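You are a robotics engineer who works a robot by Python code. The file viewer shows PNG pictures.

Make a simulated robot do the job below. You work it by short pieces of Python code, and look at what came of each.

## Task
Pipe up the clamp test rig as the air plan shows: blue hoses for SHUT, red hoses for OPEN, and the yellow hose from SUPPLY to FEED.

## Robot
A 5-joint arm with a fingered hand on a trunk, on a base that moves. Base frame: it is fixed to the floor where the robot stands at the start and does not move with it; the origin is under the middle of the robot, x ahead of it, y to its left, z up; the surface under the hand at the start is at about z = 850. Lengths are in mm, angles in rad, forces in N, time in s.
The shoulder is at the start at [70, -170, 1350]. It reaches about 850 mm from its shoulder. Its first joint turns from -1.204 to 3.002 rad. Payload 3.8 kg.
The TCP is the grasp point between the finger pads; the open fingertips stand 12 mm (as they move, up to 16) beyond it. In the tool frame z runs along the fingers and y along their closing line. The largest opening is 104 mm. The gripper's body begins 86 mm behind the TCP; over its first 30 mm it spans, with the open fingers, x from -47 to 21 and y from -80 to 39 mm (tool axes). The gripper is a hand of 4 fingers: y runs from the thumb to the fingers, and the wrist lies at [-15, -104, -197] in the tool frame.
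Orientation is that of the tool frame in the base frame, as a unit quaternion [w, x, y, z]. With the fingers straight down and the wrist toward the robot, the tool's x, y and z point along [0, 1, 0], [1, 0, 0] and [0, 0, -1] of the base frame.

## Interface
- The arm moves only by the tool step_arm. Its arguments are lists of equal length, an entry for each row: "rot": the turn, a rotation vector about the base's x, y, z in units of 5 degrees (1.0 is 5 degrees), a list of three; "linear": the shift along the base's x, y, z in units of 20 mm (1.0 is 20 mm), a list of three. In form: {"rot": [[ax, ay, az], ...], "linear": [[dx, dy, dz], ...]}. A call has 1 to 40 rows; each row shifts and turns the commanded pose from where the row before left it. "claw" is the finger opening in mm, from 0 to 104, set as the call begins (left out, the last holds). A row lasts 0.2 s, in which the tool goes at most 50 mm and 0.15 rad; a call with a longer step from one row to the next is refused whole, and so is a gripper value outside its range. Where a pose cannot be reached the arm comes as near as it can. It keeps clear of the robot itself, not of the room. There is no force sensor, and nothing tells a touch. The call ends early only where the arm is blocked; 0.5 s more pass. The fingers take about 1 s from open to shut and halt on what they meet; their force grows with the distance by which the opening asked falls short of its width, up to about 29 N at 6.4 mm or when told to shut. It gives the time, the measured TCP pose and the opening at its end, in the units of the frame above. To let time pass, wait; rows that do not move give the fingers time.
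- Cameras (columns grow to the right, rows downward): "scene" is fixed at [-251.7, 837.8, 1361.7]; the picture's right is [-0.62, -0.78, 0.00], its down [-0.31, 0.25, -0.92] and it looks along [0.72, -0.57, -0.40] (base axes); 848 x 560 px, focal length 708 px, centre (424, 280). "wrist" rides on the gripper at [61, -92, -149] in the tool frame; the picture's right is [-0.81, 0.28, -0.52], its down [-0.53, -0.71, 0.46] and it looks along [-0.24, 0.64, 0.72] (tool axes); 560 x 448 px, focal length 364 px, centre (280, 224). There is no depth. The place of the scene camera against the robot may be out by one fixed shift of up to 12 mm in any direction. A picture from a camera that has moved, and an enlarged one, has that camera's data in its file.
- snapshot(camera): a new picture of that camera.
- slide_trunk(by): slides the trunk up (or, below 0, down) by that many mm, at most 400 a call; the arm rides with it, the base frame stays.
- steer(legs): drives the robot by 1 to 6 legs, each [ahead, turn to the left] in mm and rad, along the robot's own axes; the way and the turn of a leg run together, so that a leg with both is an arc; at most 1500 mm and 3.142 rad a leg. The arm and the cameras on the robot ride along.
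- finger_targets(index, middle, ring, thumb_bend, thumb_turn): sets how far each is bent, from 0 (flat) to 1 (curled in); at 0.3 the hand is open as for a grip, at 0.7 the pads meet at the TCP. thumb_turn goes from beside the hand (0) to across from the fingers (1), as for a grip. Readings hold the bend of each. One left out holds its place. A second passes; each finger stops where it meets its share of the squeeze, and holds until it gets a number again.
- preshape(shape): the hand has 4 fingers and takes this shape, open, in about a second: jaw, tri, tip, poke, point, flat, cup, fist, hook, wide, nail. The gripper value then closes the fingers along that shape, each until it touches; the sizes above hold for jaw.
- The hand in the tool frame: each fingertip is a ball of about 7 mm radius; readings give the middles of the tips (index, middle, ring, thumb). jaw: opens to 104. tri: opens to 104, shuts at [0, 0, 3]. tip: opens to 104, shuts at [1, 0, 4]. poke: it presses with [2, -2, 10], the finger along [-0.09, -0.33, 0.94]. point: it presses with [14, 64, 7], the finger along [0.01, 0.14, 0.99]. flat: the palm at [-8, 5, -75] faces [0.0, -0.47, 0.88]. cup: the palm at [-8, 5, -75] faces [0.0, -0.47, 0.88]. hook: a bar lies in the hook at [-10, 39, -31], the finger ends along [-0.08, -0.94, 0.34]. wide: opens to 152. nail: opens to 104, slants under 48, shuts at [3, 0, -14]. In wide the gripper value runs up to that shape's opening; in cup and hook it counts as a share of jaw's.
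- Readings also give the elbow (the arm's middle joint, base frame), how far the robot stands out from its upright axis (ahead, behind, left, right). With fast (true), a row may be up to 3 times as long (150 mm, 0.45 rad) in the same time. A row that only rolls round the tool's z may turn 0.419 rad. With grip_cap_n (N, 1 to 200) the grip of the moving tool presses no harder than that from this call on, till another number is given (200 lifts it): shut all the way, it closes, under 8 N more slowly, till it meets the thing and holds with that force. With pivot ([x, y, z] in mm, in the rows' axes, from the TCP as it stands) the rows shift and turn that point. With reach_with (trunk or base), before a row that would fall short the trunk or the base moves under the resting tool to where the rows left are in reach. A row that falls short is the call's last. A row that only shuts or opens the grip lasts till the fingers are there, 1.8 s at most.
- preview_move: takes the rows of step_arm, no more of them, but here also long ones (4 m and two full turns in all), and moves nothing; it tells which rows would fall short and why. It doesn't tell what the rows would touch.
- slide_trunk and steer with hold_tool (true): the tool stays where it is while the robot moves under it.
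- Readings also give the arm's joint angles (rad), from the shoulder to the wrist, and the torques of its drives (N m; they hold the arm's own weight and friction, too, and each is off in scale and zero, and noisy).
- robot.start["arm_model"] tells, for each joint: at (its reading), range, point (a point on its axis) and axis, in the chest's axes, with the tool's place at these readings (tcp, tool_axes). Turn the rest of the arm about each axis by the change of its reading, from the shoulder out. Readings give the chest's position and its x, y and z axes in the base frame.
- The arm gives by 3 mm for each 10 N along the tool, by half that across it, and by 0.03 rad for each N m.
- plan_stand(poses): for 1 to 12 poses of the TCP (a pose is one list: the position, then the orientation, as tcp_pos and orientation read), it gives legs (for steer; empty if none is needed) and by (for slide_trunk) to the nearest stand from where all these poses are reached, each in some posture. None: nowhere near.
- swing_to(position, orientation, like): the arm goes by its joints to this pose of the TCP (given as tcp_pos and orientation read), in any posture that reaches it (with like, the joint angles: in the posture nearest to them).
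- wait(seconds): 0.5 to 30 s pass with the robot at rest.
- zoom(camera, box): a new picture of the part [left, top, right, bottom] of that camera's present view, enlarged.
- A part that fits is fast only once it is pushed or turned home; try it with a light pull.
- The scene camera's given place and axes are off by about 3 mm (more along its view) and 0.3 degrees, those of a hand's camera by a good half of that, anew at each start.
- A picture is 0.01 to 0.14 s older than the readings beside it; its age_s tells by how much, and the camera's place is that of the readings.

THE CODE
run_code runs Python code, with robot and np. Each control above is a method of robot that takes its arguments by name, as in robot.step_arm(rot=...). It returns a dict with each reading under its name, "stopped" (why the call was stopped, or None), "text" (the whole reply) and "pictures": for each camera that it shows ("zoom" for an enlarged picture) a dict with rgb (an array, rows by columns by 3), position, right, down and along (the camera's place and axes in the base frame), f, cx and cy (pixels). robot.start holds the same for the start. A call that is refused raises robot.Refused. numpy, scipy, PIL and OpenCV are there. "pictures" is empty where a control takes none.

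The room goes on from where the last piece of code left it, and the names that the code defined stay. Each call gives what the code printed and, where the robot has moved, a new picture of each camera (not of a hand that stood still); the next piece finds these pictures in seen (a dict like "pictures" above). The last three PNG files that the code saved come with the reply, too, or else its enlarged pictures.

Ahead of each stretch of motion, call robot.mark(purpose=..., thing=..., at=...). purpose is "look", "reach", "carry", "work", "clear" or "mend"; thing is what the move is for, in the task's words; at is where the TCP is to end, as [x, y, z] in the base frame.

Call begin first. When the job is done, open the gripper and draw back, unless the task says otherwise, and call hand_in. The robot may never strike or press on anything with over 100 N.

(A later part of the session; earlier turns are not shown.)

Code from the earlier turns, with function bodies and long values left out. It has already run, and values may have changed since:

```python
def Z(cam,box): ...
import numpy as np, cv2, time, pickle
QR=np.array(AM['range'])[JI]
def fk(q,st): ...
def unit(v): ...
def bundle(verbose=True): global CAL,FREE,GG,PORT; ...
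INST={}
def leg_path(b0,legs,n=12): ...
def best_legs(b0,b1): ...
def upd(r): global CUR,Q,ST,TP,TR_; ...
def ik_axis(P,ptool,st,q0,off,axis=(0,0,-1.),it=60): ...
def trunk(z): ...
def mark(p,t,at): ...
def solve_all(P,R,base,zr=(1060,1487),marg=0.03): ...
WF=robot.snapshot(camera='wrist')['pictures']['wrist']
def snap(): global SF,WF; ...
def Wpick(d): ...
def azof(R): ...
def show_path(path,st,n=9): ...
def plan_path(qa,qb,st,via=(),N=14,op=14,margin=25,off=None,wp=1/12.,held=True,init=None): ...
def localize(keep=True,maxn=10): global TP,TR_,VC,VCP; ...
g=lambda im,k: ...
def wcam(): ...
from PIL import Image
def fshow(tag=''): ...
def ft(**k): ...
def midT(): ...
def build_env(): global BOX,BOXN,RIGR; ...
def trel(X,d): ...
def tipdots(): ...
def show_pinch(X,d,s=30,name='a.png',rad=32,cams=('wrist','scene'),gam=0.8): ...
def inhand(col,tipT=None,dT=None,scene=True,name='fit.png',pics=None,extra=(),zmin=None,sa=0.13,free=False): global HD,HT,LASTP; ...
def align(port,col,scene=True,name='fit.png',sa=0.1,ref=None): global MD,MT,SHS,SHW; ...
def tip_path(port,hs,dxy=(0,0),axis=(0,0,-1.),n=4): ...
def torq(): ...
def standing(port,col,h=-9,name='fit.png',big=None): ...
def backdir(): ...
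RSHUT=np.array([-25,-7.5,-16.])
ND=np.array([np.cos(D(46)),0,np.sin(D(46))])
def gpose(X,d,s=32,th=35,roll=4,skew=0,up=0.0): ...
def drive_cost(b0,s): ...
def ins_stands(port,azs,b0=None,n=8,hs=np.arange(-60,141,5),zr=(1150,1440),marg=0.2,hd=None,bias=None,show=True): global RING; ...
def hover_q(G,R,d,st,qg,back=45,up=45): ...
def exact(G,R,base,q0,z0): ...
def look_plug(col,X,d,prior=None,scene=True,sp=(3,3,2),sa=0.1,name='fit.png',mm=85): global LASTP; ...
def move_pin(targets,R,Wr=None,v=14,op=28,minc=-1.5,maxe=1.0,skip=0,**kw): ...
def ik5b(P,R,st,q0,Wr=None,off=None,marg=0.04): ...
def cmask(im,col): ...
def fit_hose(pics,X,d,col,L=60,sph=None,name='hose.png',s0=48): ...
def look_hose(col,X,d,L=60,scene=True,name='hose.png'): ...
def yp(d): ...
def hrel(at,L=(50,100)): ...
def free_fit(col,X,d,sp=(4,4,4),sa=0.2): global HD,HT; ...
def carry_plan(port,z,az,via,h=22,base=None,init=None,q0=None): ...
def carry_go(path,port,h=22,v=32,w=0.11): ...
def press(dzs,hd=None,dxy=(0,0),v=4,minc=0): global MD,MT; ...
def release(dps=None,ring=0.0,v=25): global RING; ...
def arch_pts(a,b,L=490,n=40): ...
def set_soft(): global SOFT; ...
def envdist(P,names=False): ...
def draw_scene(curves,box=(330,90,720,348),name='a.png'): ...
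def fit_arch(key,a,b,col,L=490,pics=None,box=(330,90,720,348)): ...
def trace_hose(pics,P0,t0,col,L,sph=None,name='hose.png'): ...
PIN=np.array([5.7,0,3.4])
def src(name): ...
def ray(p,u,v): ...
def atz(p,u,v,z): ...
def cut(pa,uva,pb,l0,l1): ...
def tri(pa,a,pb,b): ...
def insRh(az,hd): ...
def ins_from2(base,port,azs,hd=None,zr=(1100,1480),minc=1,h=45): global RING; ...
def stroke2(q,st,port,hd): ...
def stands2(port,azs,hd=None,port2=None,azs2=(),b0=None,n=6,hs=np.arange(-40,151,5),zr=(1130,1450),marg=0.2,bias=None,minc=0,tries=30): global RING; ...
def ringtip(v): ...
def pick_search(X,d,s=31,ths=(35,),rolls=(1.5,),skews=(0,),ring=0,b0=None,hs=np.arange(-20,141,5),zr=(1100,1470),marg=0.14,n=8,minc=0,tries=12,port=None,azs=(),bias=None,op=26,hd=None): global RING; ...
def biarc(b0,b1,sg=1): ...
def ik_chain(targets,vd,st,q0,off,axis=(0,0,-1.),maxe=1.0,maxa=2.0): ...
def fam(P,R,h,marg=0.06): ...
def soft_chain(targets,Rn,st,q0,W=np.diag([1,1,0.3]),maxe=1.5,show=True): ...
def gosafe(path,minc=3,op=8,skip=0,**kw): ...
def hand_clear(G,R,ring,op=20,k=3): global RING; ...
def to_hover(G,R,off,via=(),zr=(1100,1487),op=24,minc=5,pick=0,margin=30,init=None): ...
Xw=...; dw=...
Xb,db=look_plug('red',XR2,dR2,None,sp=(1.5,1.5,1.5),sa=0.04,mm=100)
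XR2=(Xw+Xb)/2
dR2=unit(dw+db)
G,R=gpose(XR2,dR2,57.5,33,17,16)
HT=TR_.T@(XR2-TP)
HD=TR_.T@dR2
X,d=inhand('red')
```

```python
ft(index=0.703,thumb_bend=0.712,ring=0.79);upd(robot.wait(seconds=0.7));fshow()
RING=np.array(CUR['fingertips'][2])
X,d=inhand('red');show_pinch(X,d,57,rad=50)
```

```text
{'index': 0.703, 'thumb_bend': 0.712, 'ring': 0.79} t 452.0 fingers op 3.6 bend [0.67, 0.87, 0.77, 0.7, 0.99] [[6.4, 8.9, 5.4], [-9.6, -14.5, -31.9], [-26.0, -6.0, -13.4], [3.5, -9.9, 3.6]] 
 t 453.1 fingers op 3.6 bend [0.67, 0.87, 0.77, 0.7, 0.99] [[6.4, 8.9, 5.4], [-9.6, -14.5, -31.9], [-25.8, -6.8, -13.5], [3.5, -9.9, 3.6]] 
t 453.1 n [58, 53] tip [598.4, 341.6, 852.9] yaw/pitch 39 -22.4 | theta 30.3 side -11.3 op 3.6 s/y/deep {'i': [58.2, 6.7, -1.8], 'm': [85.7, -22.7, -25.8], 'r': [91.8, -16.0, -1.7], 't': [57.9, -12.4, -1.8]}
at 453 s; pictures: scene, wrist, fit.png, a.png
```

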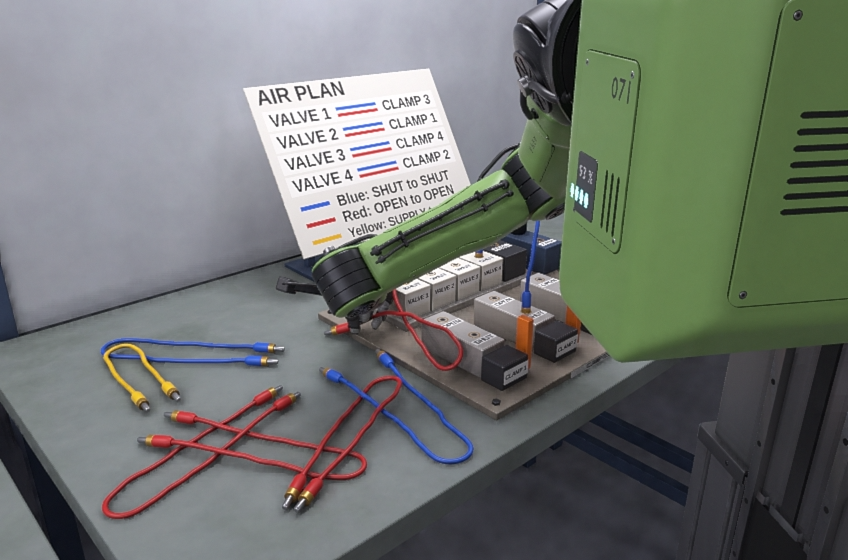

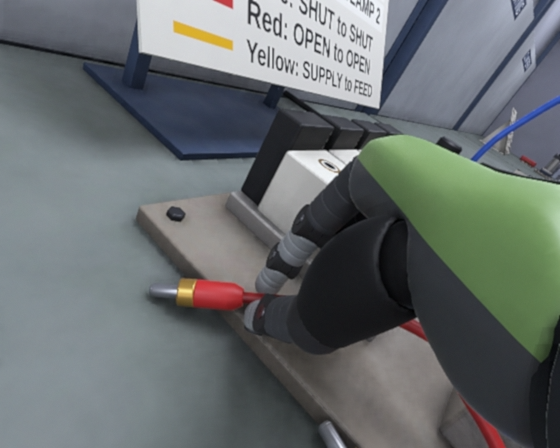

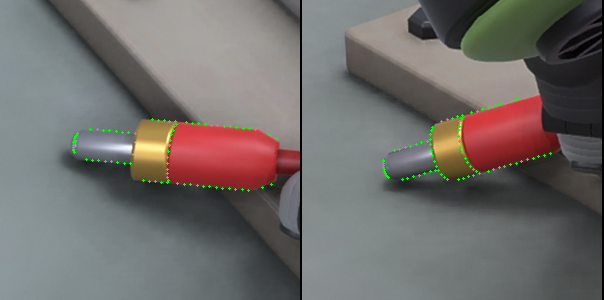

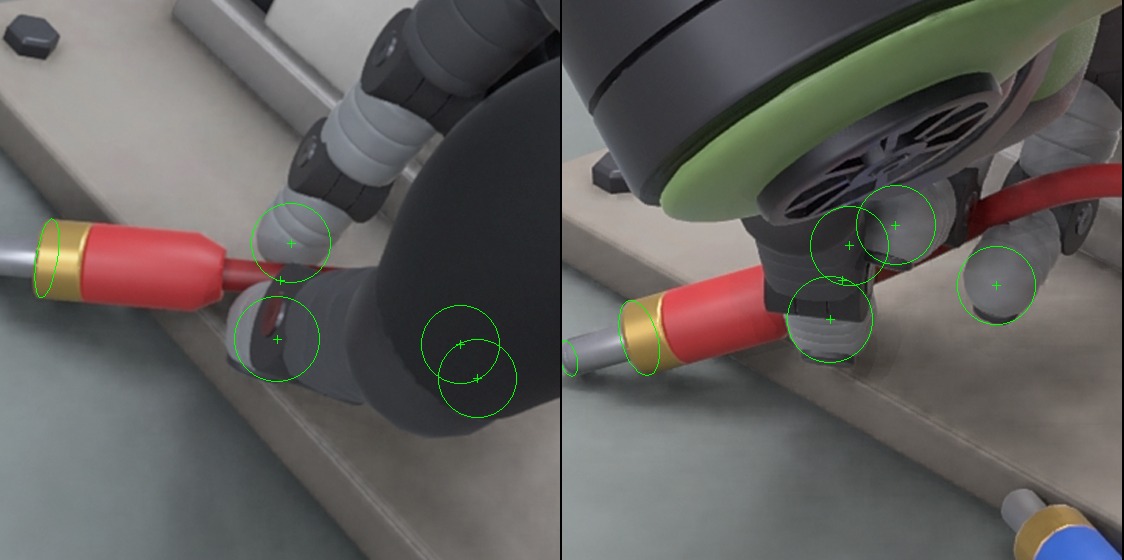

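```python
mark('carry','red hose',PORT['V4O']+[0,0,80])
trunk(ST[3]+95);fshow()
X,d=inhand('red')
for dt in (0,-0.15,-0.3,-0.46,-0.6):
    b=np.r_[ST[:2],ST[2]+dt]
    print(dt,[(p,[(z_,round(z),round(o_[0][0]),o_[0][1]) for z_,z,q,o_ in ins_from2(b,p,(-50,-60,-70,-80,-90,-100,-110),HD,minc=-10)]) for p in ('V4O','C2O')])
```

```text
t 454.7 stopped None tcp [549.8, 305.8, 973.9] op 3.9 st [-61.3, 374.7, 1.071, 1404.8] q [-0.51, 0.96, 1.89, -1.85, 2.35] model-meas [0.5, -0.2, 0.5] 0.14
 t 454.7 fingers op 3.9 bend [0.67, 0.87, 0.77, 0.7, 0.99] [[6.4, 8.9, 5.4], [-9.6, -14.5, -31.9], [-25.1, -7.7, -14.1], [3.5, -9.9, 3.6]] 
t 454.7 n [68, 31] tip [597.5, 335.1, 937.9] yaw/pitch 35 -33.0 | theta 41.6 side -11.3 op 3.9 s/y/deep {'i': [60.0, 7.0, -0.9], 'm': [91.5, -22.6, -19.1], 'r': [92.6, -16.6, 4.7], 't': [59.6, -12.1, -0.9]}
0 [('V4O', []), ('C2O', [(-110, 1441, 19, 'tip_')])]
-0.15 [('V4O', []), ('C2O', [])]
-0.3 [('V4O', []), ('C2O', [])]
-0.46 [('V4O', [(-90, 1281, 2, 'fa')]), ('C2O', [])]
-0.6 [('V4O', []), ('C2O', [])]
at 455 s; pictures: scene, wrist, fit.png
```

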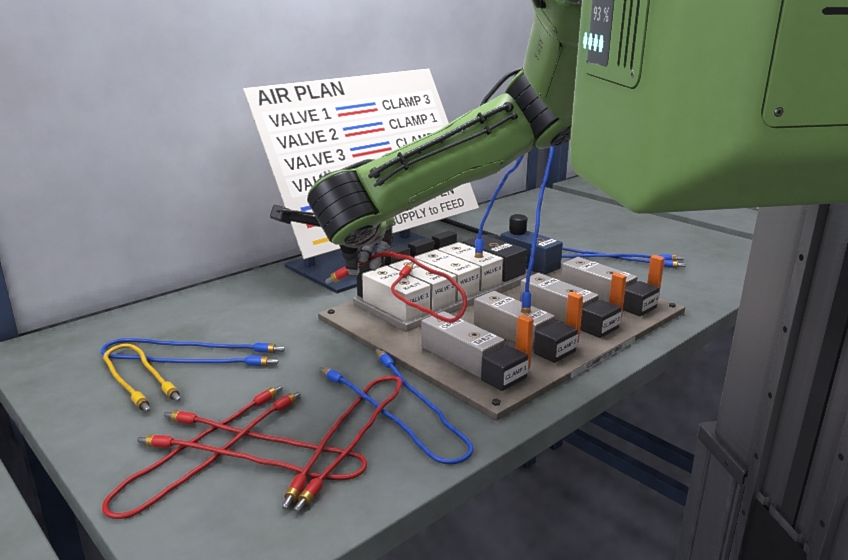

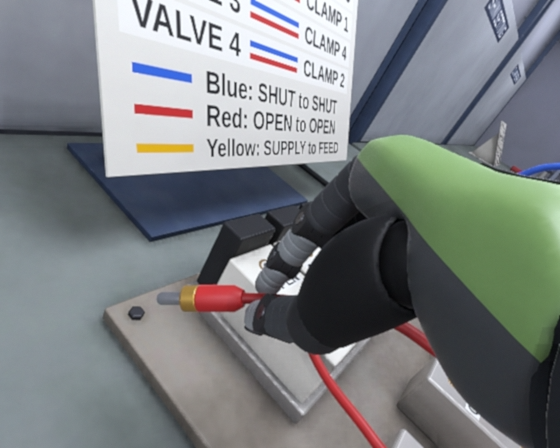

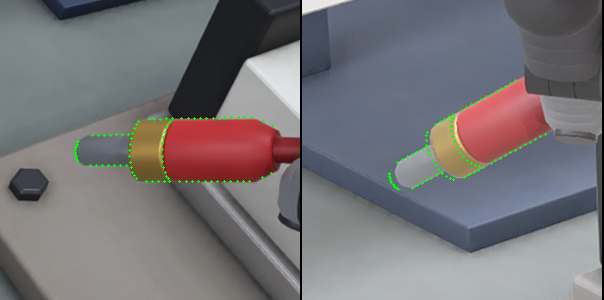

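```python
hd=unit(HD*[1.04,0.9,0.96]);print(hd.round(2))
for back in (-60,-120,-180,-240):
  for dt in (-0.25,-0.45,-0.65):
    b=leg_path(ST,[[back,dt]],4)[-1][:3]
    print(back,dt,b.round(2).tolist(),[(p,[(z_,round(z),round(o_[0][0]),o_[0][1],round(float(np.minimum(q-QR[:,0],QR[:,1]-q).min()),2)) for z_,z,q,o_ in ins_from2(b,p,(-50,-65,-80,-95,-110),h_,minc=2)]) for p,h_ in (('V4O',hd),('C2O',hd))])
```

```text
[ 0.76 -0.18  0.62]
-60 -0.25 [-96.3, 326.16, 0.82] [('V4O', []), ('C2O', [])]
-60 -0.45 [-100.74, 330.15, 0.62] [('V4O', []), ('C2O', [])]
-60 -0.65 [-104.59, 334.68, 0.42] [('V4O', []), ('C2O', [])]
-120 -0.25 [-131.3, 277.61, 0.82] [('V4O', []), ('C2O', [])]
-120 -0.45 [-140.18, 285.61, 0.62] [('V4O', []), ('C2O', [])]
-120 -0.65 [-147.87, 294.67, 0.42] [('V4O', []), ('C2O', [])]
-180 -0.25 [-166.29, 229.07, 0.82] [('V4O', []), ('C2O', [])]
-180 -0.45 [-179.61, 241.06, 0.62] [('V4O', []), ('C2O', [])]
-180 -0.65 [-191.16, 254.65, 0.42] [('V4O', []), ('C2O', [])]
-240 -0.25 [-201.29, 180.53, 0.82] [('V4O', []), ('C2O', [])]
-240 -0.45 [-219.05, 196.52, 0.62] [('V4O', []), ('C2O', [])]
-240 -0.65 [-234.45, 214.64, 0.42] [('V4O', []), ('C2O', [])]
at 455 s; pictures: none, as the robot has not moved
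```

```python
keep=RING;RING=RSHUT
for b in ([-61,375,0.61],[-140,286,0.62],[-180,241,0.62],[-191,255,0.42],[-185,398,0.52],[-150,330,0.5]):
  b=np.array(b,float)
  for p in ('V4O','C2O'):
    o=[]
    for az in (-50,-65,-80,-95,-110):
        R=insRh(az,hd)
        for q,z in solve_all(PORT[p]+[0,0,50]-R@PIN,R,b,(1100,1487),0.08):
            s_=stroke2(q,np.r_[b,z],p,hd);o.append((az,round(z),round(q[3],2),round(q[2],2),None if s_ is None else (s_[0][:3],round(s_[1]))))
    print(b,p,o)
RING=keep
```

```text
[-61.   375.     0.61] V4O [(-80, 1298, np.float64(-1.3), np.float64(1.82), None), (-95, 1252, np.float64(-1.62), np.float64(1.79), ((-9.8, 'fa', 'arch'), 15))]
[-61.   375.     0.61] C2O []
[-140.    286.      0.62] V4O [(-50, 1277, np.float64(-0.75), np.float64(1.7), None), (-50, 1253, np.float64(-0.77), np.float64(1.74), None), (-65, 1253, np.float64(-1.12), np.float64(1.72), None)]
[-140.    286.      0.62] C2O []
[-180.    241.      0.62] V4O [(-50, 1318, np.float64(-0.72), np.float64(1.47), ((-31.2, 'wrist', 'arch'), 8)), (-50, 1232, np.float64(-0.76), np.float64(1.63), ((-42.2, 'wrist', 'arch'), 9)), (-65, 1182, np.float64(-1.26), np.float64(1.64), ((-30.7, 'fa', 'arch'), 5))]
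[-180.    241.      0.62] C2O [(-50, 1240, np.float64(-1.43), np.float64(2.27), None), (-50, 1196, np.float64(-1.42), np.float64(2.34), None)]
[-191.    255.      0.42] V4O [(-50, 1347, np.float64(-0.59), np.float64(1.23), ((-30.3, 'wrist', 'arch'), 3))]
[-191.    255.      0.42] C2O [(-50, 1156, np.float64(-1.5), np.float64(2.26), ((-3.5, 'tmcp', 'arch'), 4))]
[-185.    398.      0.52] V4O [(-50, 1192, np.float64(-0.37), np.float64(1.41), None), (-65, 1313, np.float64(-0.66), np.float64(1.22), ((-1.3, 'fa', 'arch'), 8)), (-80, 1142, np.float64(-1.23), np.float64(1.4), ((6.8, 'fa', 'arch'), 2))]
[-185.    398.      0.52] C2O [(-80, 1202, np.float64(-1.62), np.float64(2.13), ((13.3, 'tmcp', 'plugC2S'), 15))]
[-150.   330.     0.5] V4O [(-50, 1378, np.float64(-0.45), np.float64(1.31), ((-30.6, 'wrist', 'arch'), 5)), (-50, 1199, np.float64(-0.63), np.float64(1.68), None), (-65, 1250, np.float64(-1.03), np.float64(1.61), ((-18.8, 'fa', 'arch'), 8))]
[-150.   330.     0.5] C2O [(-65, 1178, np.float64(-1.62), np.float64(2.38), ((2.7, 'tmcp', 'plugC2S'), 12))]
at 455 s; pictures: none, as the robot has not moved
```

```python
keep=RING;RING=RSHUT
for b in (ST[:3],ST[:3]+[0,0,0.12],ST[:3]+[0,0,-0.1],leg_path(ST,[[50,0]],4)[-1][:3]):
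  for h_ in (HD,hd):
    o=[]
    for az in (-90,-100,-110,-120,-130):
        R=insRh(az,h_)
        for q,z in solve_all(PORT['C2O']+[0,0,50]-R@PIN,R,b,(1100,1487),0.05):
            s_=stroke2(q,np.r_[b,z],'C2O',h_);o.append((az,round(z),q.round(2).tolist(),None if s_ is None else (s_[0][:3],round(s_[1]))))
    print(b.round(2),o)
RING=keep
```

```text
[-61.3  374.7    1.07] [(-100, 1412, [-1.02, 1.04, 1.96, -1.79, 1.7], None), (-110, 1446, [-0.81, 0.89, 1.78, -1.82, 1.59], ((18.9, 'tip_', 'C2'), 19)), (-120, 1483, [-0.63, 0.78, 1.55, -1.82, 1.54], ((19.3, 'tip_', 'C2'), 18))]
[-61.3  374.7    1.07] [(-100, 1412, [-0.99, 1.02, 1.94, -1.81, 1.63], None), (-110, 1446, [-0.79, 0.88, 1.75, -1.84, 1.53], ((18.9, 'tip_', 'C2'), 19)), (-120, 1483, [-0.6, 0.77, 1.52, -1.83, 1.49], ((19.3, 'tip_', 'C2'), 18))]
[-61.3  374.7    1.19] [(-100, 1438, [-1.08, 0.94, 1.85, -1.71, 1.78], None), (-110, 1485, [-0.84, 0.8, 1.61, -1.69, 1.67], ((18.8, 'tip_', 'C2'), 14))]
[-61.3  374.7    1.19] [(-100, 1440, [-1.04, 0.92, 1.83, -1.72, 1.71], None)]
[-61.3  374.7    0.97] [(-100, 1386, [-0.96, 1.1, 2.05, -1.87, 1.62], None), (-110, 1410, [-0.77, 0.96, 1.91, -1.92, 1.51], None), (-120, 1436, [-0.6, 0.86, 1.73, -1.95, 1.46], None), (-130, 1467, [-0.45, 0.77, 1.51, -1.95, 1.45], None)]
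[-61.3  374.7    0.97] [(-100, 1384, [-0.92, 1.09, 2.04, -1.89, 1.55], None), (-110, 1408, [-0.74, 0.95, 1.89, -1.94, 1.45], None)]
[-37.34 418.59   1.07] [(-110, 1452, [-0.95, 0.89, 1.78, -1.73, 1.7], None)]
[-37.34 418.59   1.07] [(-110, 1454, [-0.92, 0.87, 1.75, -1.75, 1.63], None)]
at 455 s; pictures: none, as the robot has not moved
```

```python
mark('carry','red hose',PORT['C2O']+[0,0,82])
trunk(1456)
R=insRh(-113,HD);sol=solve_all(PORT['C2O']+[0,0,50]-R@PIN,R,ST,(1100,1487),0.05);print([(q.round(2),round(z)) for q,z in sol])
qi,e,a=ik_axis(PORT['C2O']+[0,0,24],HD,ST,sol[0][0],HT);print(qi.round(2),e,a,azof(fk(qi,ST)[1]));assert e<0.2 and a<0.5
path=plan_path(Q,qi,ST,via=[(490,220,1040),(452,145,1015)],op=6,wa=4);show_path(path,ST)
gosafe(path,minc=8,v=26,w=0.09);fshow()
X,d=align('C2O','red',ref=['C1O','C2S'])
```

```text
t 456.0 stopped None tcp [551.6, 307.5, 1025.3] op 3.9 st [-60.4, 376.0, 1.071, 1454.7] q [-0.51, 0.96, 1.89, -1.85, 2.35] model-meas [-0.4, 0.1, -1.1] 0.07
[(array([-0.76,  0.85,  1.71, -1.82,  1.57]), 1457)]
[-0.96  0.98  1.92 -1.81  1.66] 3.2250364128801507e-13 8.537736462515939e-07 -93.25918949324223
  tip [599.0, 337.0, 988.0] yaw 35 pitch -33 az -28 (105.4, 'itip', 'V1')
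  tip [574.0, 312.0, 991.0] yaw 38 pitch -41 az -42 (102.6, 'ttip', 'V1')
  tip [549.0, 284.0, 990.0] yaw 41 pitch -51 az -55 (100.3, 'ttip', 'V1')
  tip [525.0, 255.0, 986.0] yaw 43 pitch -60 az -65 (103.0, 'ttip', 'V1')
  tip [503.0, 223.0, 982.0] yaw 42 pitch -70 az -72 (107.8, 'ttip', 'V1')
  tip [483.0, 187.0, 974.0] yaw 36 pitch -78 az -79 (85.6, 'rtip', 'arch')
  tip [465.0, 156.0, 963.0] yaw 24 pitch -84 az -84 (59.6, 'rtip', 'arch')
  tip [453.0, 138.0, 950.0] yaw 7 pitch -88 az -89 (42.3, 'rtip', 'arch')
  tip [444.0, 130.0, 932.0] yaw 110 pitch -90 az -93 (32.2, 'rtip', 'arch')
path: min clear (32.2, 'rtip', 'arch') at 1.0 self 209 z 999.0 1044.0 len 227.0
t 459.9 stopped None tcp [440.3, 131.8, 999.8] op 3.9 st [-61.9, 375.0, 1.071, 1458.4] q [-0.95, 0.98, 1.91, -1.8, 1.64] model-meas [-0.5, 0.2, -0.3] 0.18
   joints allow a turn about the tool's z of : [0.0, 0.0]
   rows 16 end err [-1.3, 0.3, -0.2] [-0.04, 0.61, -0.08]
 t 459.9 fingers op 3.9 bend [0.67, 0.87, 0.78, 0.7, 0.99] [[6.4, 8.9, 5.4], [-8.9, -15.0, -31.1], [-23.7, -7.2, -15.1], [3.5, -9.9, 3.6]] 
t 459.9 n [34, 47] tip [450.1, 128.6, 935.9] yaw/pitch 3 -81.4 | theta 39.0 side -2.5 op 3.9 s/y/deep {'i': [56.6, 8.3, -3.2], 'm': [90.4, -16.7, -22.5], 'r': [92.2, -9.5, -0.6], 't': [59.2, -10.7, -3.2]}
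   cam shifts [[-0.5, -0.3, 0.0], [0.0, 0.0, -0.0]] tip-port [5.83, -1.35, 27.41] tilt [8.5, 0.5]
at 460 s; pictures: scene, wrist, fit.png
```

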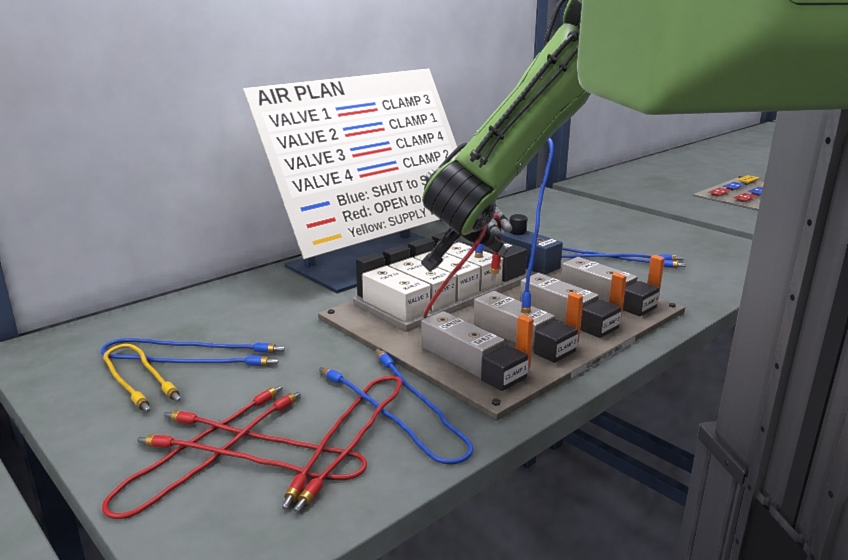

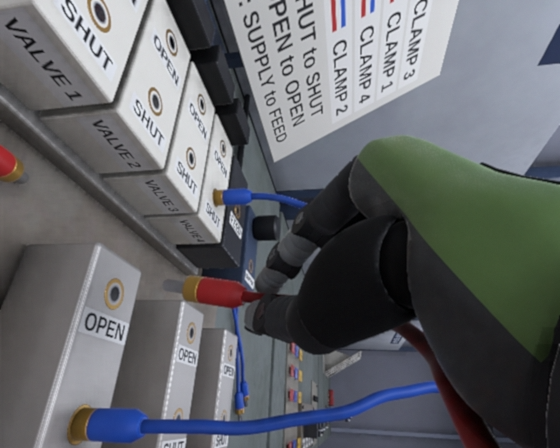

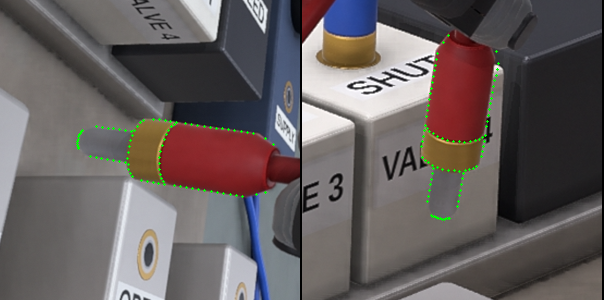

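```python
path=tip_path('C2O',[18,10,4]);gosafe(path,minc=4,v=10,w=0.05,acc=4,v1=3,skip=3)
X,d=align('C2O','red',ref=['C1O','C2S'],sa=0.06)
```

```text
path: min clear (31.5, 'rtip', 'arch') at 0.0 self 207 z 977.0 1000.0 len 25.0
t 461.9 stopped None tcp [444.0, 132.7, 977.0] op 3.9 st [-61.8, 375.1, 1.071, 1458.4] q [-0.92, 0.95, 1.85, -1.68, 1.47] model-meas [-0.6, 0.1, -0.0] 0.05
   joints allow a turn about the tool's z of : [0.0, 0.0]
   rows 8 end err [0.3, -0.9, -0.2] [0.09, -0.06, 0.2]
t 461.9 n [41, 61] tip [445.6, 127.3, 913.3] yaw/pitch -56 -87.9 | theta 40.9 side -1.1 op 3.9 s/y/deep {'i': [55.7, 8.4, -3.2], 'm': [90.7, -15.7, -21.5], 'r': [91.6, -8.5, 0.5], 't': [58.7, -10.5, -3.2]}
   cam shifts [[-0.8, -0.9, 1.3], [0.0, 0.0, -0.0]] tip-port [1.3, -2.63, 4.75] tilt [1.2, -1.8]
at 462 s; pictures: scene, wrist, fit.png
```

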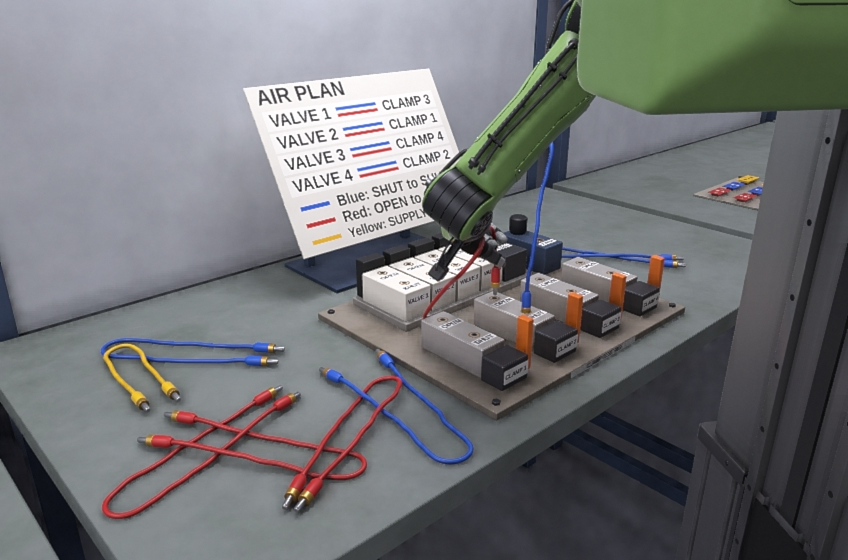

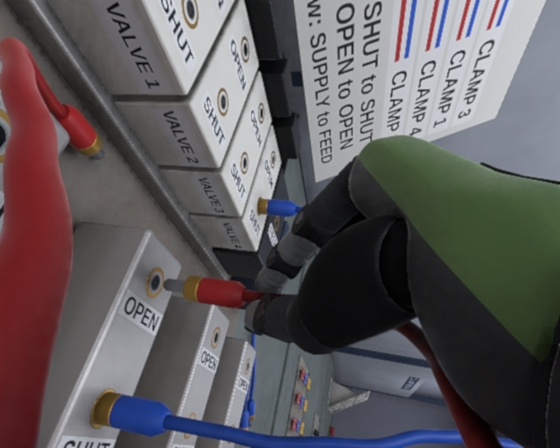

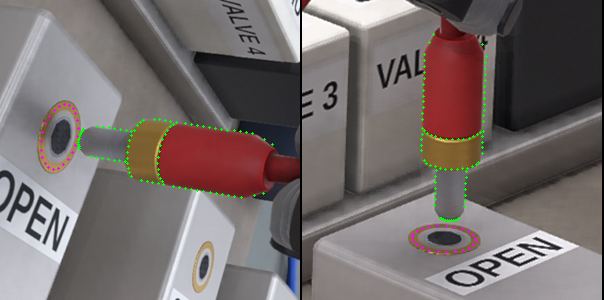

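```python
mark('work','red hose',PORT['C2O']+[0,0,40])
path=tip_path('C2O',[3,1,-3]);gosafe(path,minc=4,v=4,w=0.05,acc=3,v1=2,skip=3)
X,d=align('C2O','red',ref=['C1O','C2S'],sa=0.04);TREF=torq()
```

```text
path: min clear (36.9, 'tip_', 'arch') at 0.58 self 207 z 969.0 977.0 len 9.0
t 463.3 stopped None tcp [444.3, 133.2, 969.6] op 3.9 st [-61.7, 376.3, 1.071, 1454.8] q [-0.94, 0.96, 1.86, -1.64, 1.48] model-meas [-0.8, 1.7, 1.0] 0.12
   joints allow a turn about the tool's z of : [0.0, 0.0]
   rows 4 end err [0.4, -0.2, 0.2] [-0.45, -0.3, 0.13]
t 463.3 n [47, 47] tip [444.2, 130.2, 905.0] yaw/pitch 126 -89.0 | theta 39.8 side -2.1 op 3.9 s/y/deep {'i': [56.5, 8.3, -3.5], 'm': [90.7, -16.4, -22.4], 'r': [92.1, -9.2, -0.5], 't': [59.2, -10.6, -3.5]}
   cam shifts [[-2.1, -1.7, 0.5], [0.0, 0.0, -0.0]] tip-port [-0.09, 0.25, -3.46] tilt [-0.6, 0.8]
at 463 s; pictures: scene, wrist, fit.png
```

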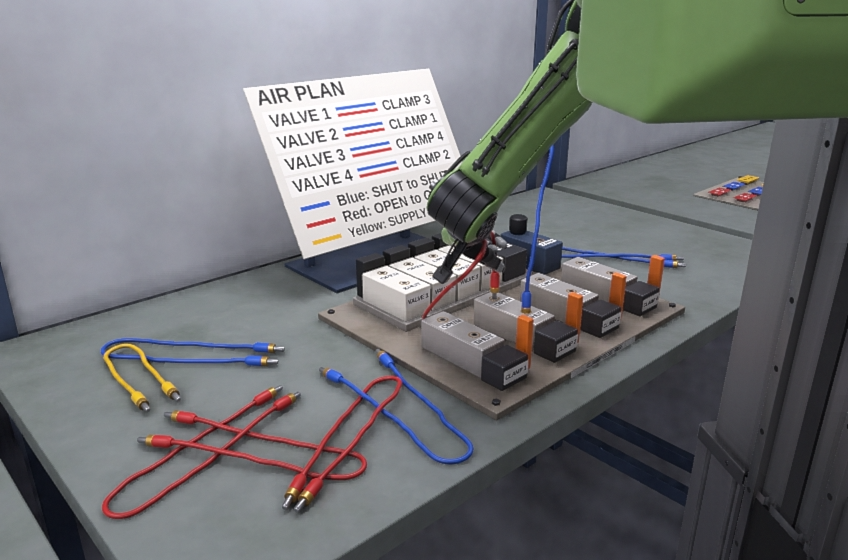

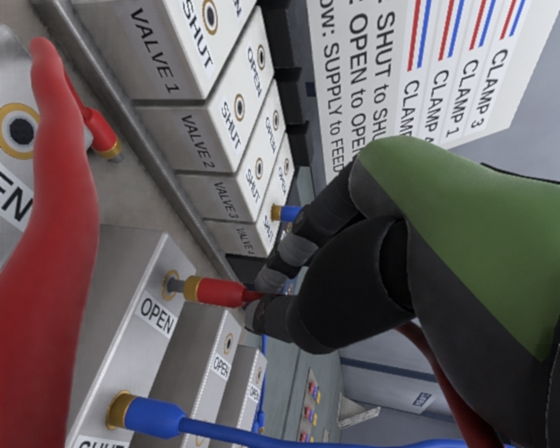

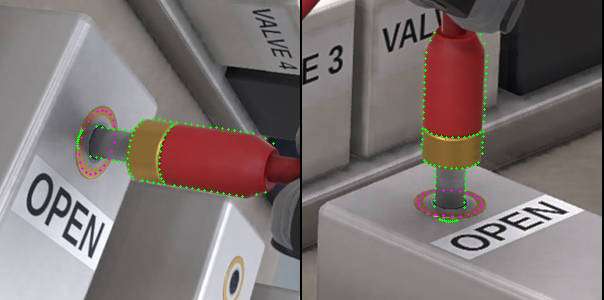

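```python
code='''
def tipoff(port,X,d):
    """from the fingertips' middle to the port's axis, and their height over the port"""
    m=TP+TR_@midT();v=PORT[port]-m;return v[:2],-v[2]
'''
open('lib57.py','w').write(code);exec(code)
o,h=tipoff('C2O',X,d);print(o.round(1),round(h,1))
press([-5,-11,-17],hd=HD,dxy=o*0.8)
print(standing('C2O','red',-9));print(tipoff('C2O',X,d))
```

```text
[ 0.4 -3.1] 54.4
t 464.8 tcp [443.4, 133.6, 955.1] op 3.4 torq [-2.93  6.16  2.2   1.17  0.3 ] F [-1.1 -0.4 10.8]
t 464.8 C2O n [34, 34] depth 11.1 tilt [0.1, 1.9]
  theta 37.7 side -2.6 {'i': [49.6, 7.3, 4.7], 'm': [83.3, -18.5, 25.1], 'r': [87.4, -12.9, 2.5], 't': [52.5, -11.0, 3.1]} op 3.4
(array([444.43, 130.08, 897.4 ]), array([ 0.  ,  0.03, -1.  ]))
(array([ 0.99, -2.71]), np.float64(40.04829835614328))
at 465 s; pictures: scene, wrist, fit.png
```

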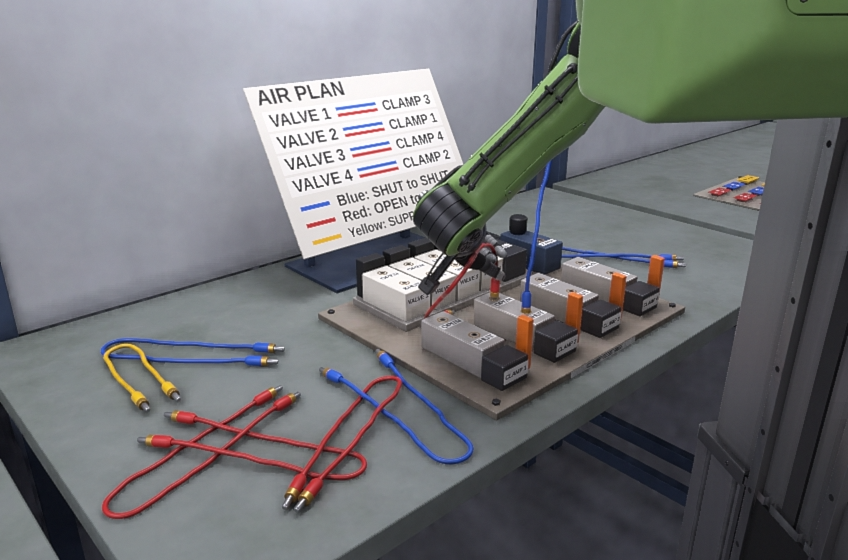

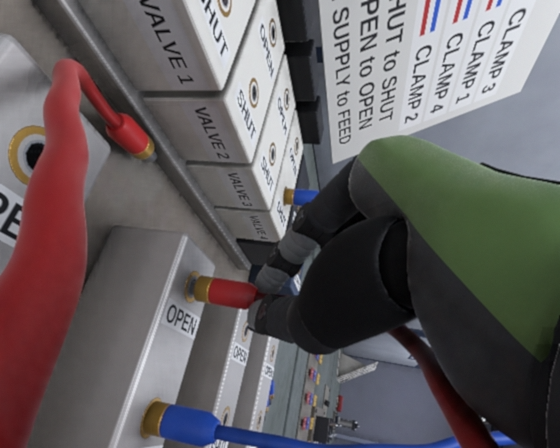

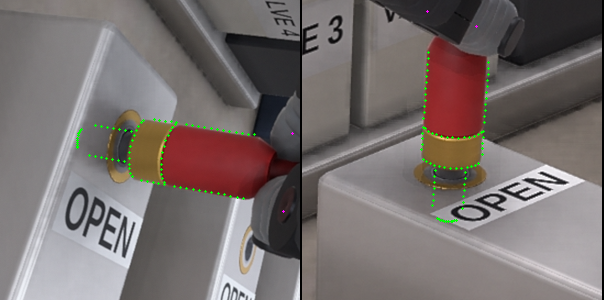

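```python
press([-4,-8,-11],hd=HD,dxy=(0.6,-2.2))
print(standing('C2O','red',-14));print(tipoff('C2O',X,d))
```

```text
t 466.2 tcp [441.9, 131.4, 948.5] op 3.3 torq [-3.3   3.46  2.33  2.93  0.61] F [-2.2  0.2 22.9]
t 466.2 C2O n [13, 20] depth 16.45 tilt [-3.3, 6.4]
  theta 34.3 side -7.2 {'i': [48.7, 4.7, 6.4], 'm': [78.9, -25.9, 26.8], 'r': [85.5, -21.7, 5.9], 't': [51.6, -13.7, 4.9]} op 3.3
(array([444.75, 130.81, 892.04]), array([-0.06,  0.11, -0.99]))
(array([-0.26, -1.77]), np.float64(34.19608567846035))
at 466 s; pictures: scene, wrist, fit.png
```

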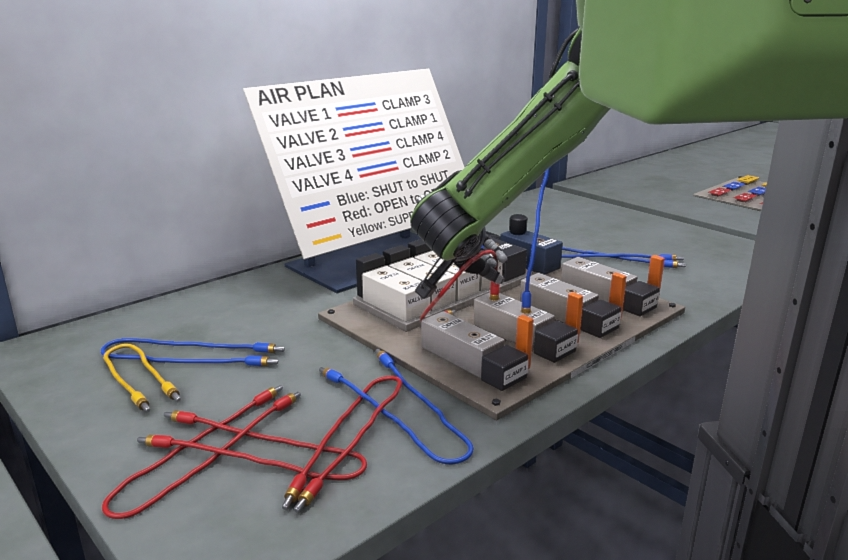

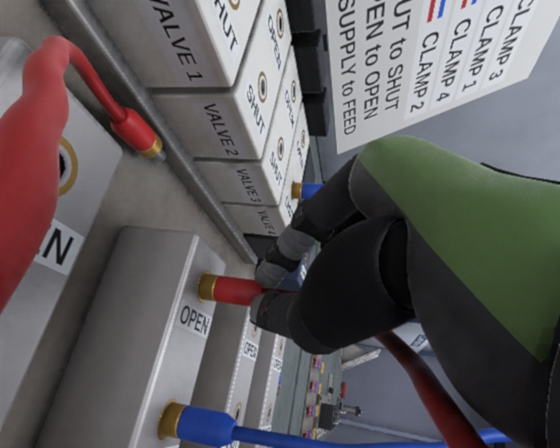

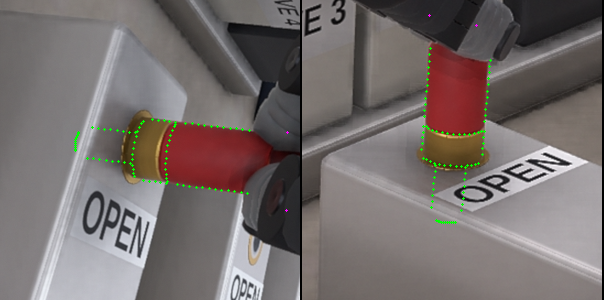

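```python
press([6,12,18],hd=HD,dxy=(-0.3,1.0))
print(standing('C2O','red',-15))
```

```text
t 467.9 tcp [445.6, 130.7, 958.2] op 3.5 torq [-4.96 12.39  1.09 -1.87 -0.14] F [-3.3  1.8 -8.2]
t 467.9 C2O n [13, 23] depth 16.03 tilt [-4.0, 7.8]
  theta 33.1 side -6.8 {'i': [57.8, 5.9, 7.5], 'm': [86.9, -21.1, 27.7], 'r': [93.7, -16.5, 7.6], 't': [57.4, -13.4, 6.9]} op 3.5
(array([444.13, 131.45, 892.47]), array([-0.07,  0.14, -0.99]))
at 468 s; pictures: scene, wrist, fit.png
```

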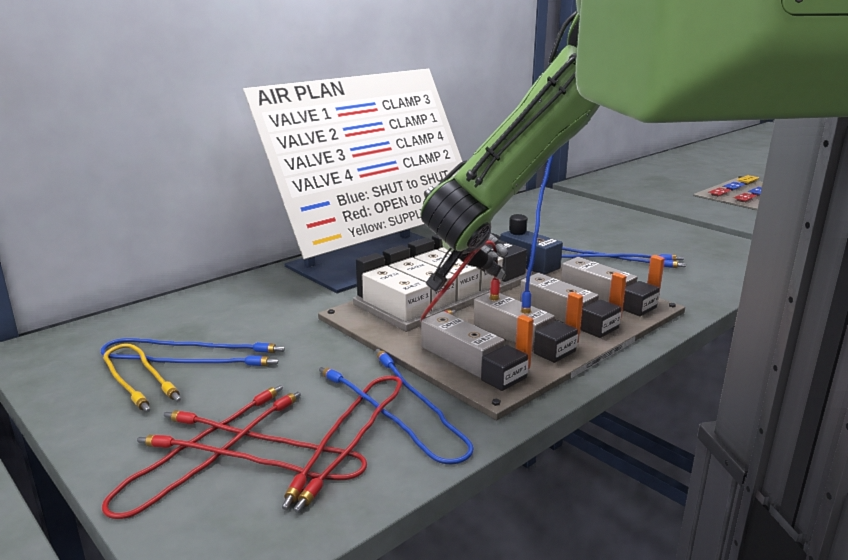

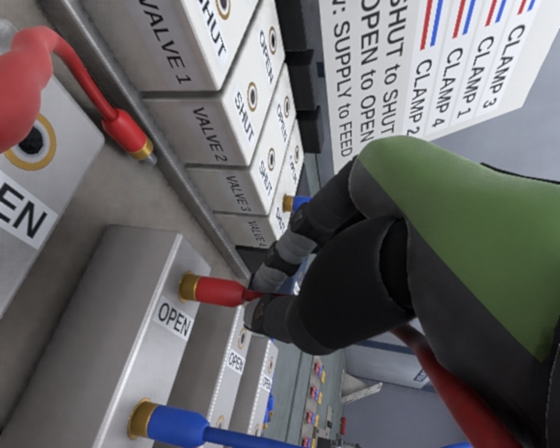

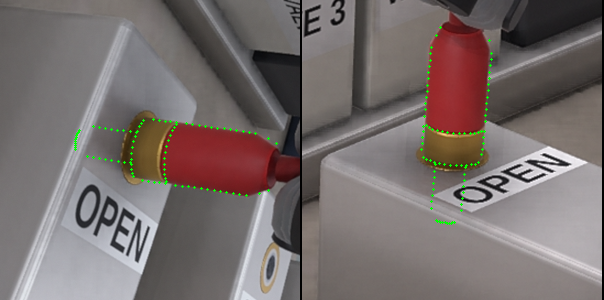

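```python
INST['C2O']='red';build_env()
ps=Z('scene',[390,205,570,324]);Image.fromarray(g(ps['rgb'],0.7)).resize((1272,840),Image.LANCZOS).save('s.png')
print(wcam()['position'].round(),TP)
```

```text
[ 377.  296. 1005.] [445.6 130.7 958.2]
at 468 s; pictures: s.png
```

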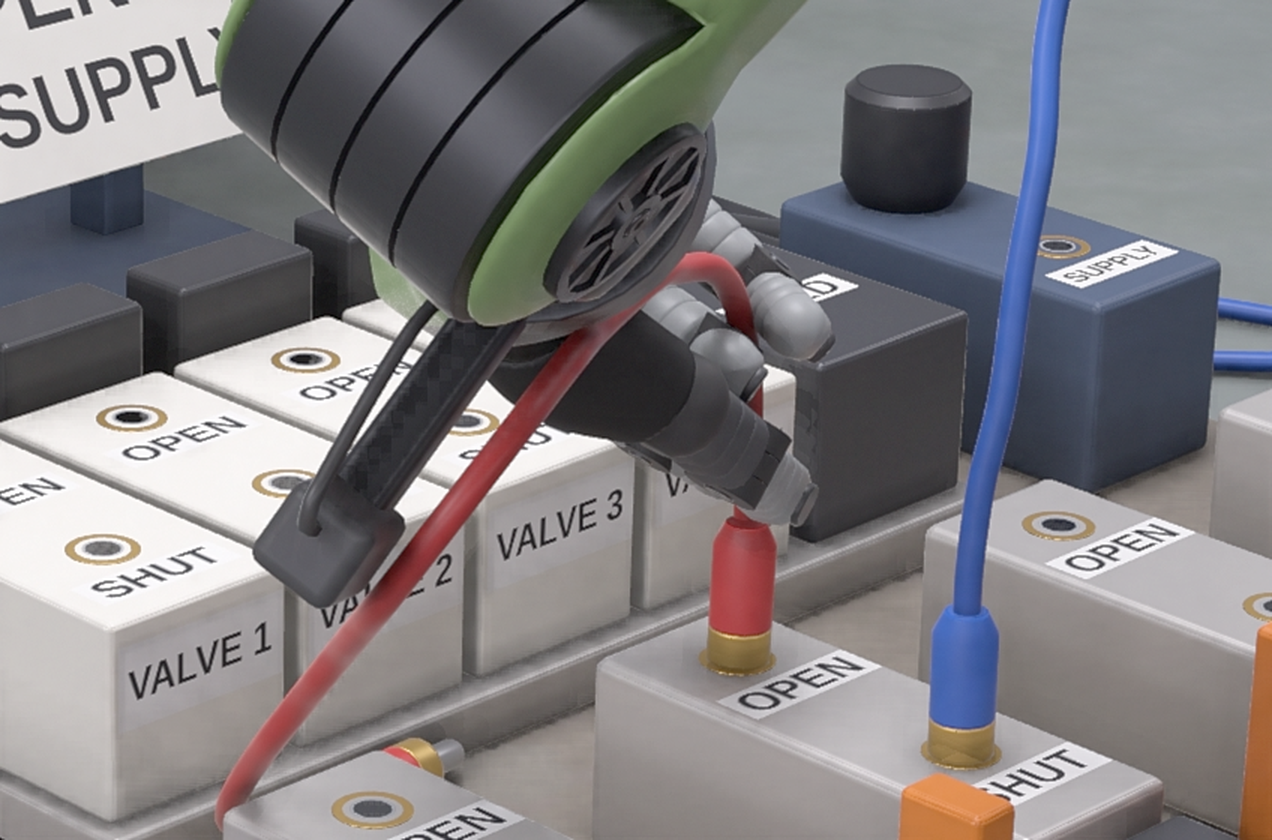

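```python
b_=backdir();print(b_)
release([b_*8+[3,0,12],b_*32+[16,0,45],b_*60+[35,0,95]],ring=0.45);fshow();snap()
ps=Z('scene',[330,150,620,342]);Image.fromarray(g(ps['rgb'],0.8)).resize((1272,840),Image.LANCZOS).save('s.png')
```

```text
[ 0.14  0.99 -0.  ]
path: min clear (13.7, 'ttip', 'plugC2O') at 0.0 self 205 z 971.0 1055.0 len 106.0
{'index': 0.59, 'thumb_bend': 0.59, 'thumb_turn': 0.965, 'ring': 0.45} t 469.2 fingers op 28.5 bend [0.59, 0.86, 0.48, 0.6, 0.98] [[6.1, 20.7, 4.2], [-8.8, -14.0, -29.6], [-27.2, 37.0, 0.1], [5.0, -22.9, 3.8]] 
t 471.1 stopped None tcp [486.0, 190.5, 1054.1] op 28.5 st [-61.0, 375.3, 1.071, 1458.7] q [-0.89, 1.13, 2.02, -1.92, 1.46] model-meas [-0.0, -1.2, 1.3] 0.07
   joints allow a turn about the tool's z of : [0.0, 0.0]
   rows 8 end err [0.5, 0.4, -0.9] [0.35, 0.28, 0.29]
 t 471.1 fingers op 28.5 bend [0.59, 0.86, 0.45, 0.6, 0.98] [[6.1, 20.7, 4.2], [-8.8, -14.0, -29.6], [-26.8, 39.6, 0.2], [5.0, -22.9, 3.8]]
at 471 s; pictures: scene, wrist, s.png
```

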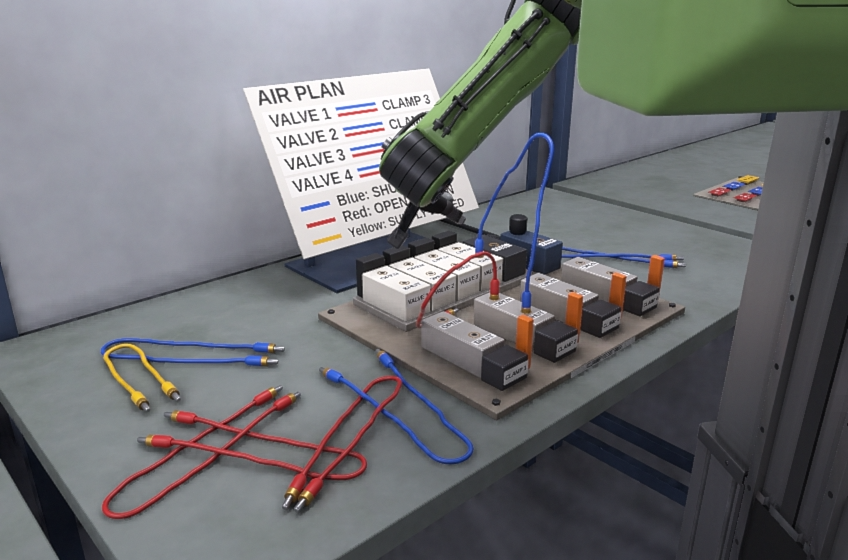

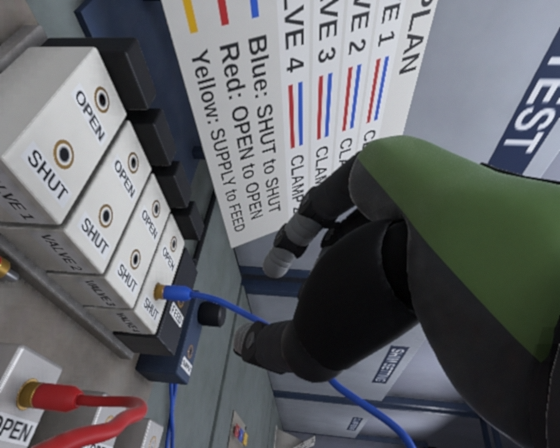

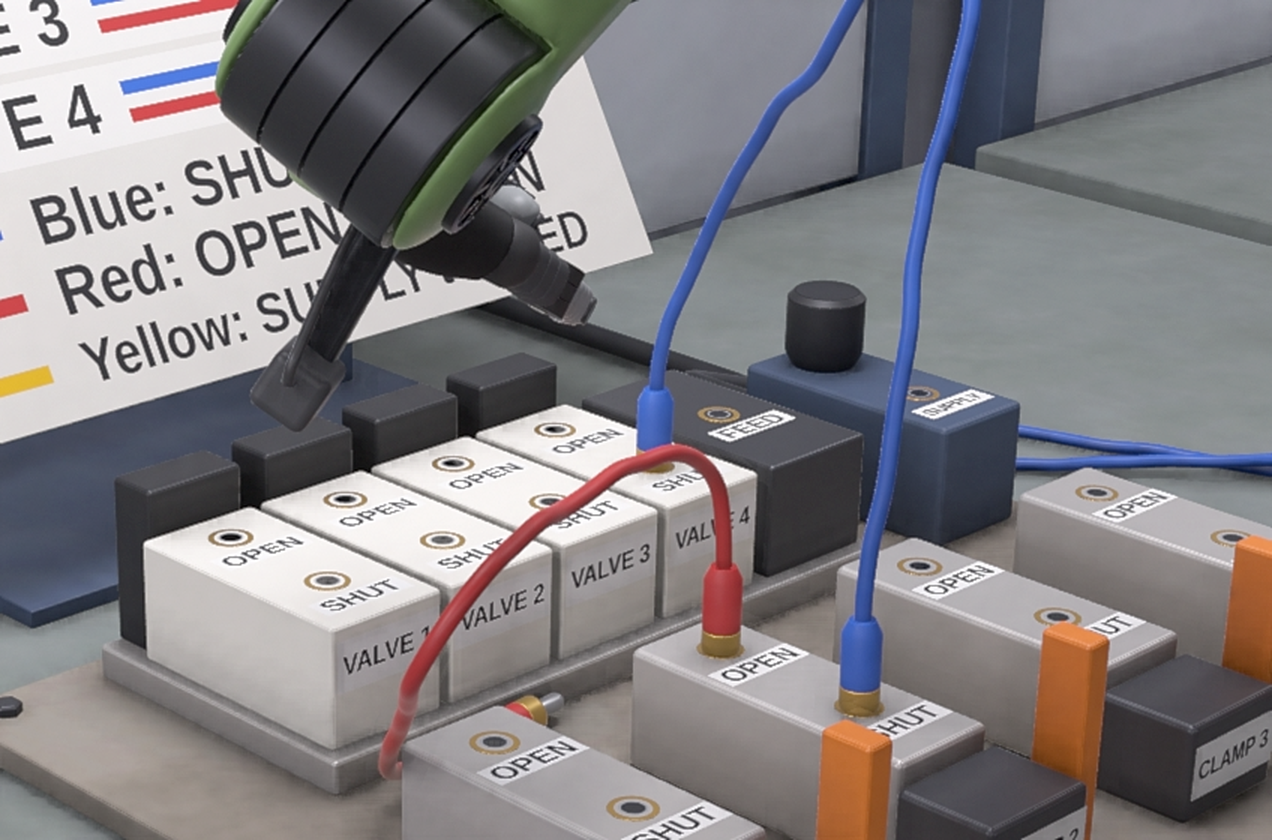

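```python
ks=ps['rgb'].shape[1]/1272
print('R1 tip',atz(ps,560*ks,700*ks,869).round(),'collar',atz(ps,530*ks,710*ks,870).round())
for uv in ((390,770),(410,690),(470,580),(550,510),(660,458)):
    print(uv,[atz(ps,uv[0]*ks,uv[1]*ks,z).round().tolist() for z in (870,900,930,960,990)])
pw=Z('wrist',[0,330,147,448])
print(cut(WF,(100,437),ps,(560*ks,505*ks),(650*ks,460*ks)).round(),cut(WF,(60,440),ps,(550*ks,510*ks),(650*ks,460*ks)).round())
S=stands2('V4O',[-75,-85,-95],ND,None,b0=np.array([-150,420,0.55,1350]),n=8,tries=30,minc=6,marg=0.25)
keep=RING;RING=ringtip(0.45)
for s in S:
    o=[]
    for az in (-130,-110,-90,-70,-50):
        R=insRh(az,ND);o+=[(az,round(z),round(float(np.minimum(q-QR[:,0],QR[:,1]-q).min()),2)) for q,z in solve_all(np.array([445,295,905.])-R@PIN,R,s[:3],(1050,1487),0.08)]
    print(s[:3].round(2),o,np.round(best_legs(ST,s),2).tolist())
RING=keep
```

```text
R1 tip [510. 146. 869.] collar [509. 162. 870.]
(390, 770) [[502.0, 232.0, 870.0], [456.0, 268.0, 900.0], [409.0, 305.0, 930.0], [362.0, 341.0, 960.0], [316.0, 378.0, 990.0]]
(410, 690) [[549.0, 186.0, 870.0], [499.0, 225.0, 900.0], [450.0, 264.0, 930.0], [401.0, 304.0, 960.0], [351.0, 343.0, 990.0]]
(470, 580) [[614.0, 103.0, 870.0], [561.0, 148.0, 900.0], [507.0, 192.0, 930.0], [454.0, 236.0, 960.0], [400.0, 281.0, 990.0]]
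(550, 510) [[651.0, 29.0, 870.0], [595.0, 78.0, 900.0], [540.0, 127.0, 930.0], [484.0, 176.0, 960.0], [428.0, 225.0, 990.0]]
(660, 458) [[667.0, -49.0, 870.0], [611.0, 5.0, 900.0], [554.0, 59.0, 930.0], [497.0, 112.0, 960.0], [440.0, 166.0, 990.0]]
[ 417.  209. 1000.] [ 411.  231. 1000.]
0 0.01 az -85.0 [-141.23, 426.63, 0.52, 1340.8] [0.31, 0.87, 1.15, -1.03, 0.08] [[11.01, 0.2], [0.0, -0.22]] (10.4, 'tip_', 'plugV4S') 8 []
1 0.43 az -85.0 [-190.76, 393.81, 0.61, 1305.19] [0.46, 0.9, 1.0, -1.04, 0.01] [[-48.45, 0.04]] (10.7, 'tip_', 'plugV4S') 6 []
2 0.43 az -95.0 [-151.64, 417.62, 0.7, 1372.49] [0.21, 0.96, 0.95, -1.04, 0.36] [[0.0, 0.15]] (13.3, 'tip_', 'plugV4S') 13 []
3 0.49 az -75.0 [-146.11, 423.14, 0.35, 1324.18] [0.51, 0.67, 1.15, -0.95, -0.29] [[0.0, -0.2]] (8.2, 'tip_', 'plugV4S') 4 []
4 0.5 az -75.0 [-95.86, 449.75, 0.44, 1419.52] [0.16, 0.79, 1.15, -0.74, 0.01] [[61.8, -0.1]] (8.0, 'tip_', 'plugV4S') 9 []
5 0.61 az -75.0 [-234.77, 369.86, 0.52, 1225.76] [0.81, 0.77, 0.9, -1.01, -0.39] [[-98.48, 0.0]] (8.4, 'tip_', 'plugV4S') 2 []
6 0.65 az -95.0 [-205.09, 377.41, 0.79, 1314.96] [0.41, 1.01, 0.8, -1.07, 0.24] [[-69.77, 0.22]] (14.3, 'tip_', 'plugV4S') 7 []
7 0.76 az -75.0 [-188.63, 401.65, 0.44, 1304.9] [0.61, 0.71, 1.0, -0.92, -0.3] [[0.0, -0.1], [-42.76, -0.01]] (8.3, 'tip_', 'plugV4S') 4 []
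Traceback (most recent call last):
  File "code282", line 13, in <module>
    print(s[:3].round(2),o,np.round(best_legs(ST,s),2).tolist())
                           ~~~~~~~~^^^^^^^^^^^^^^^^^^^
TypeError: unsupported operand type(s) for *: 'NoneType' and 'float'
at 471 s; pictures: 1052_zoom.png
```

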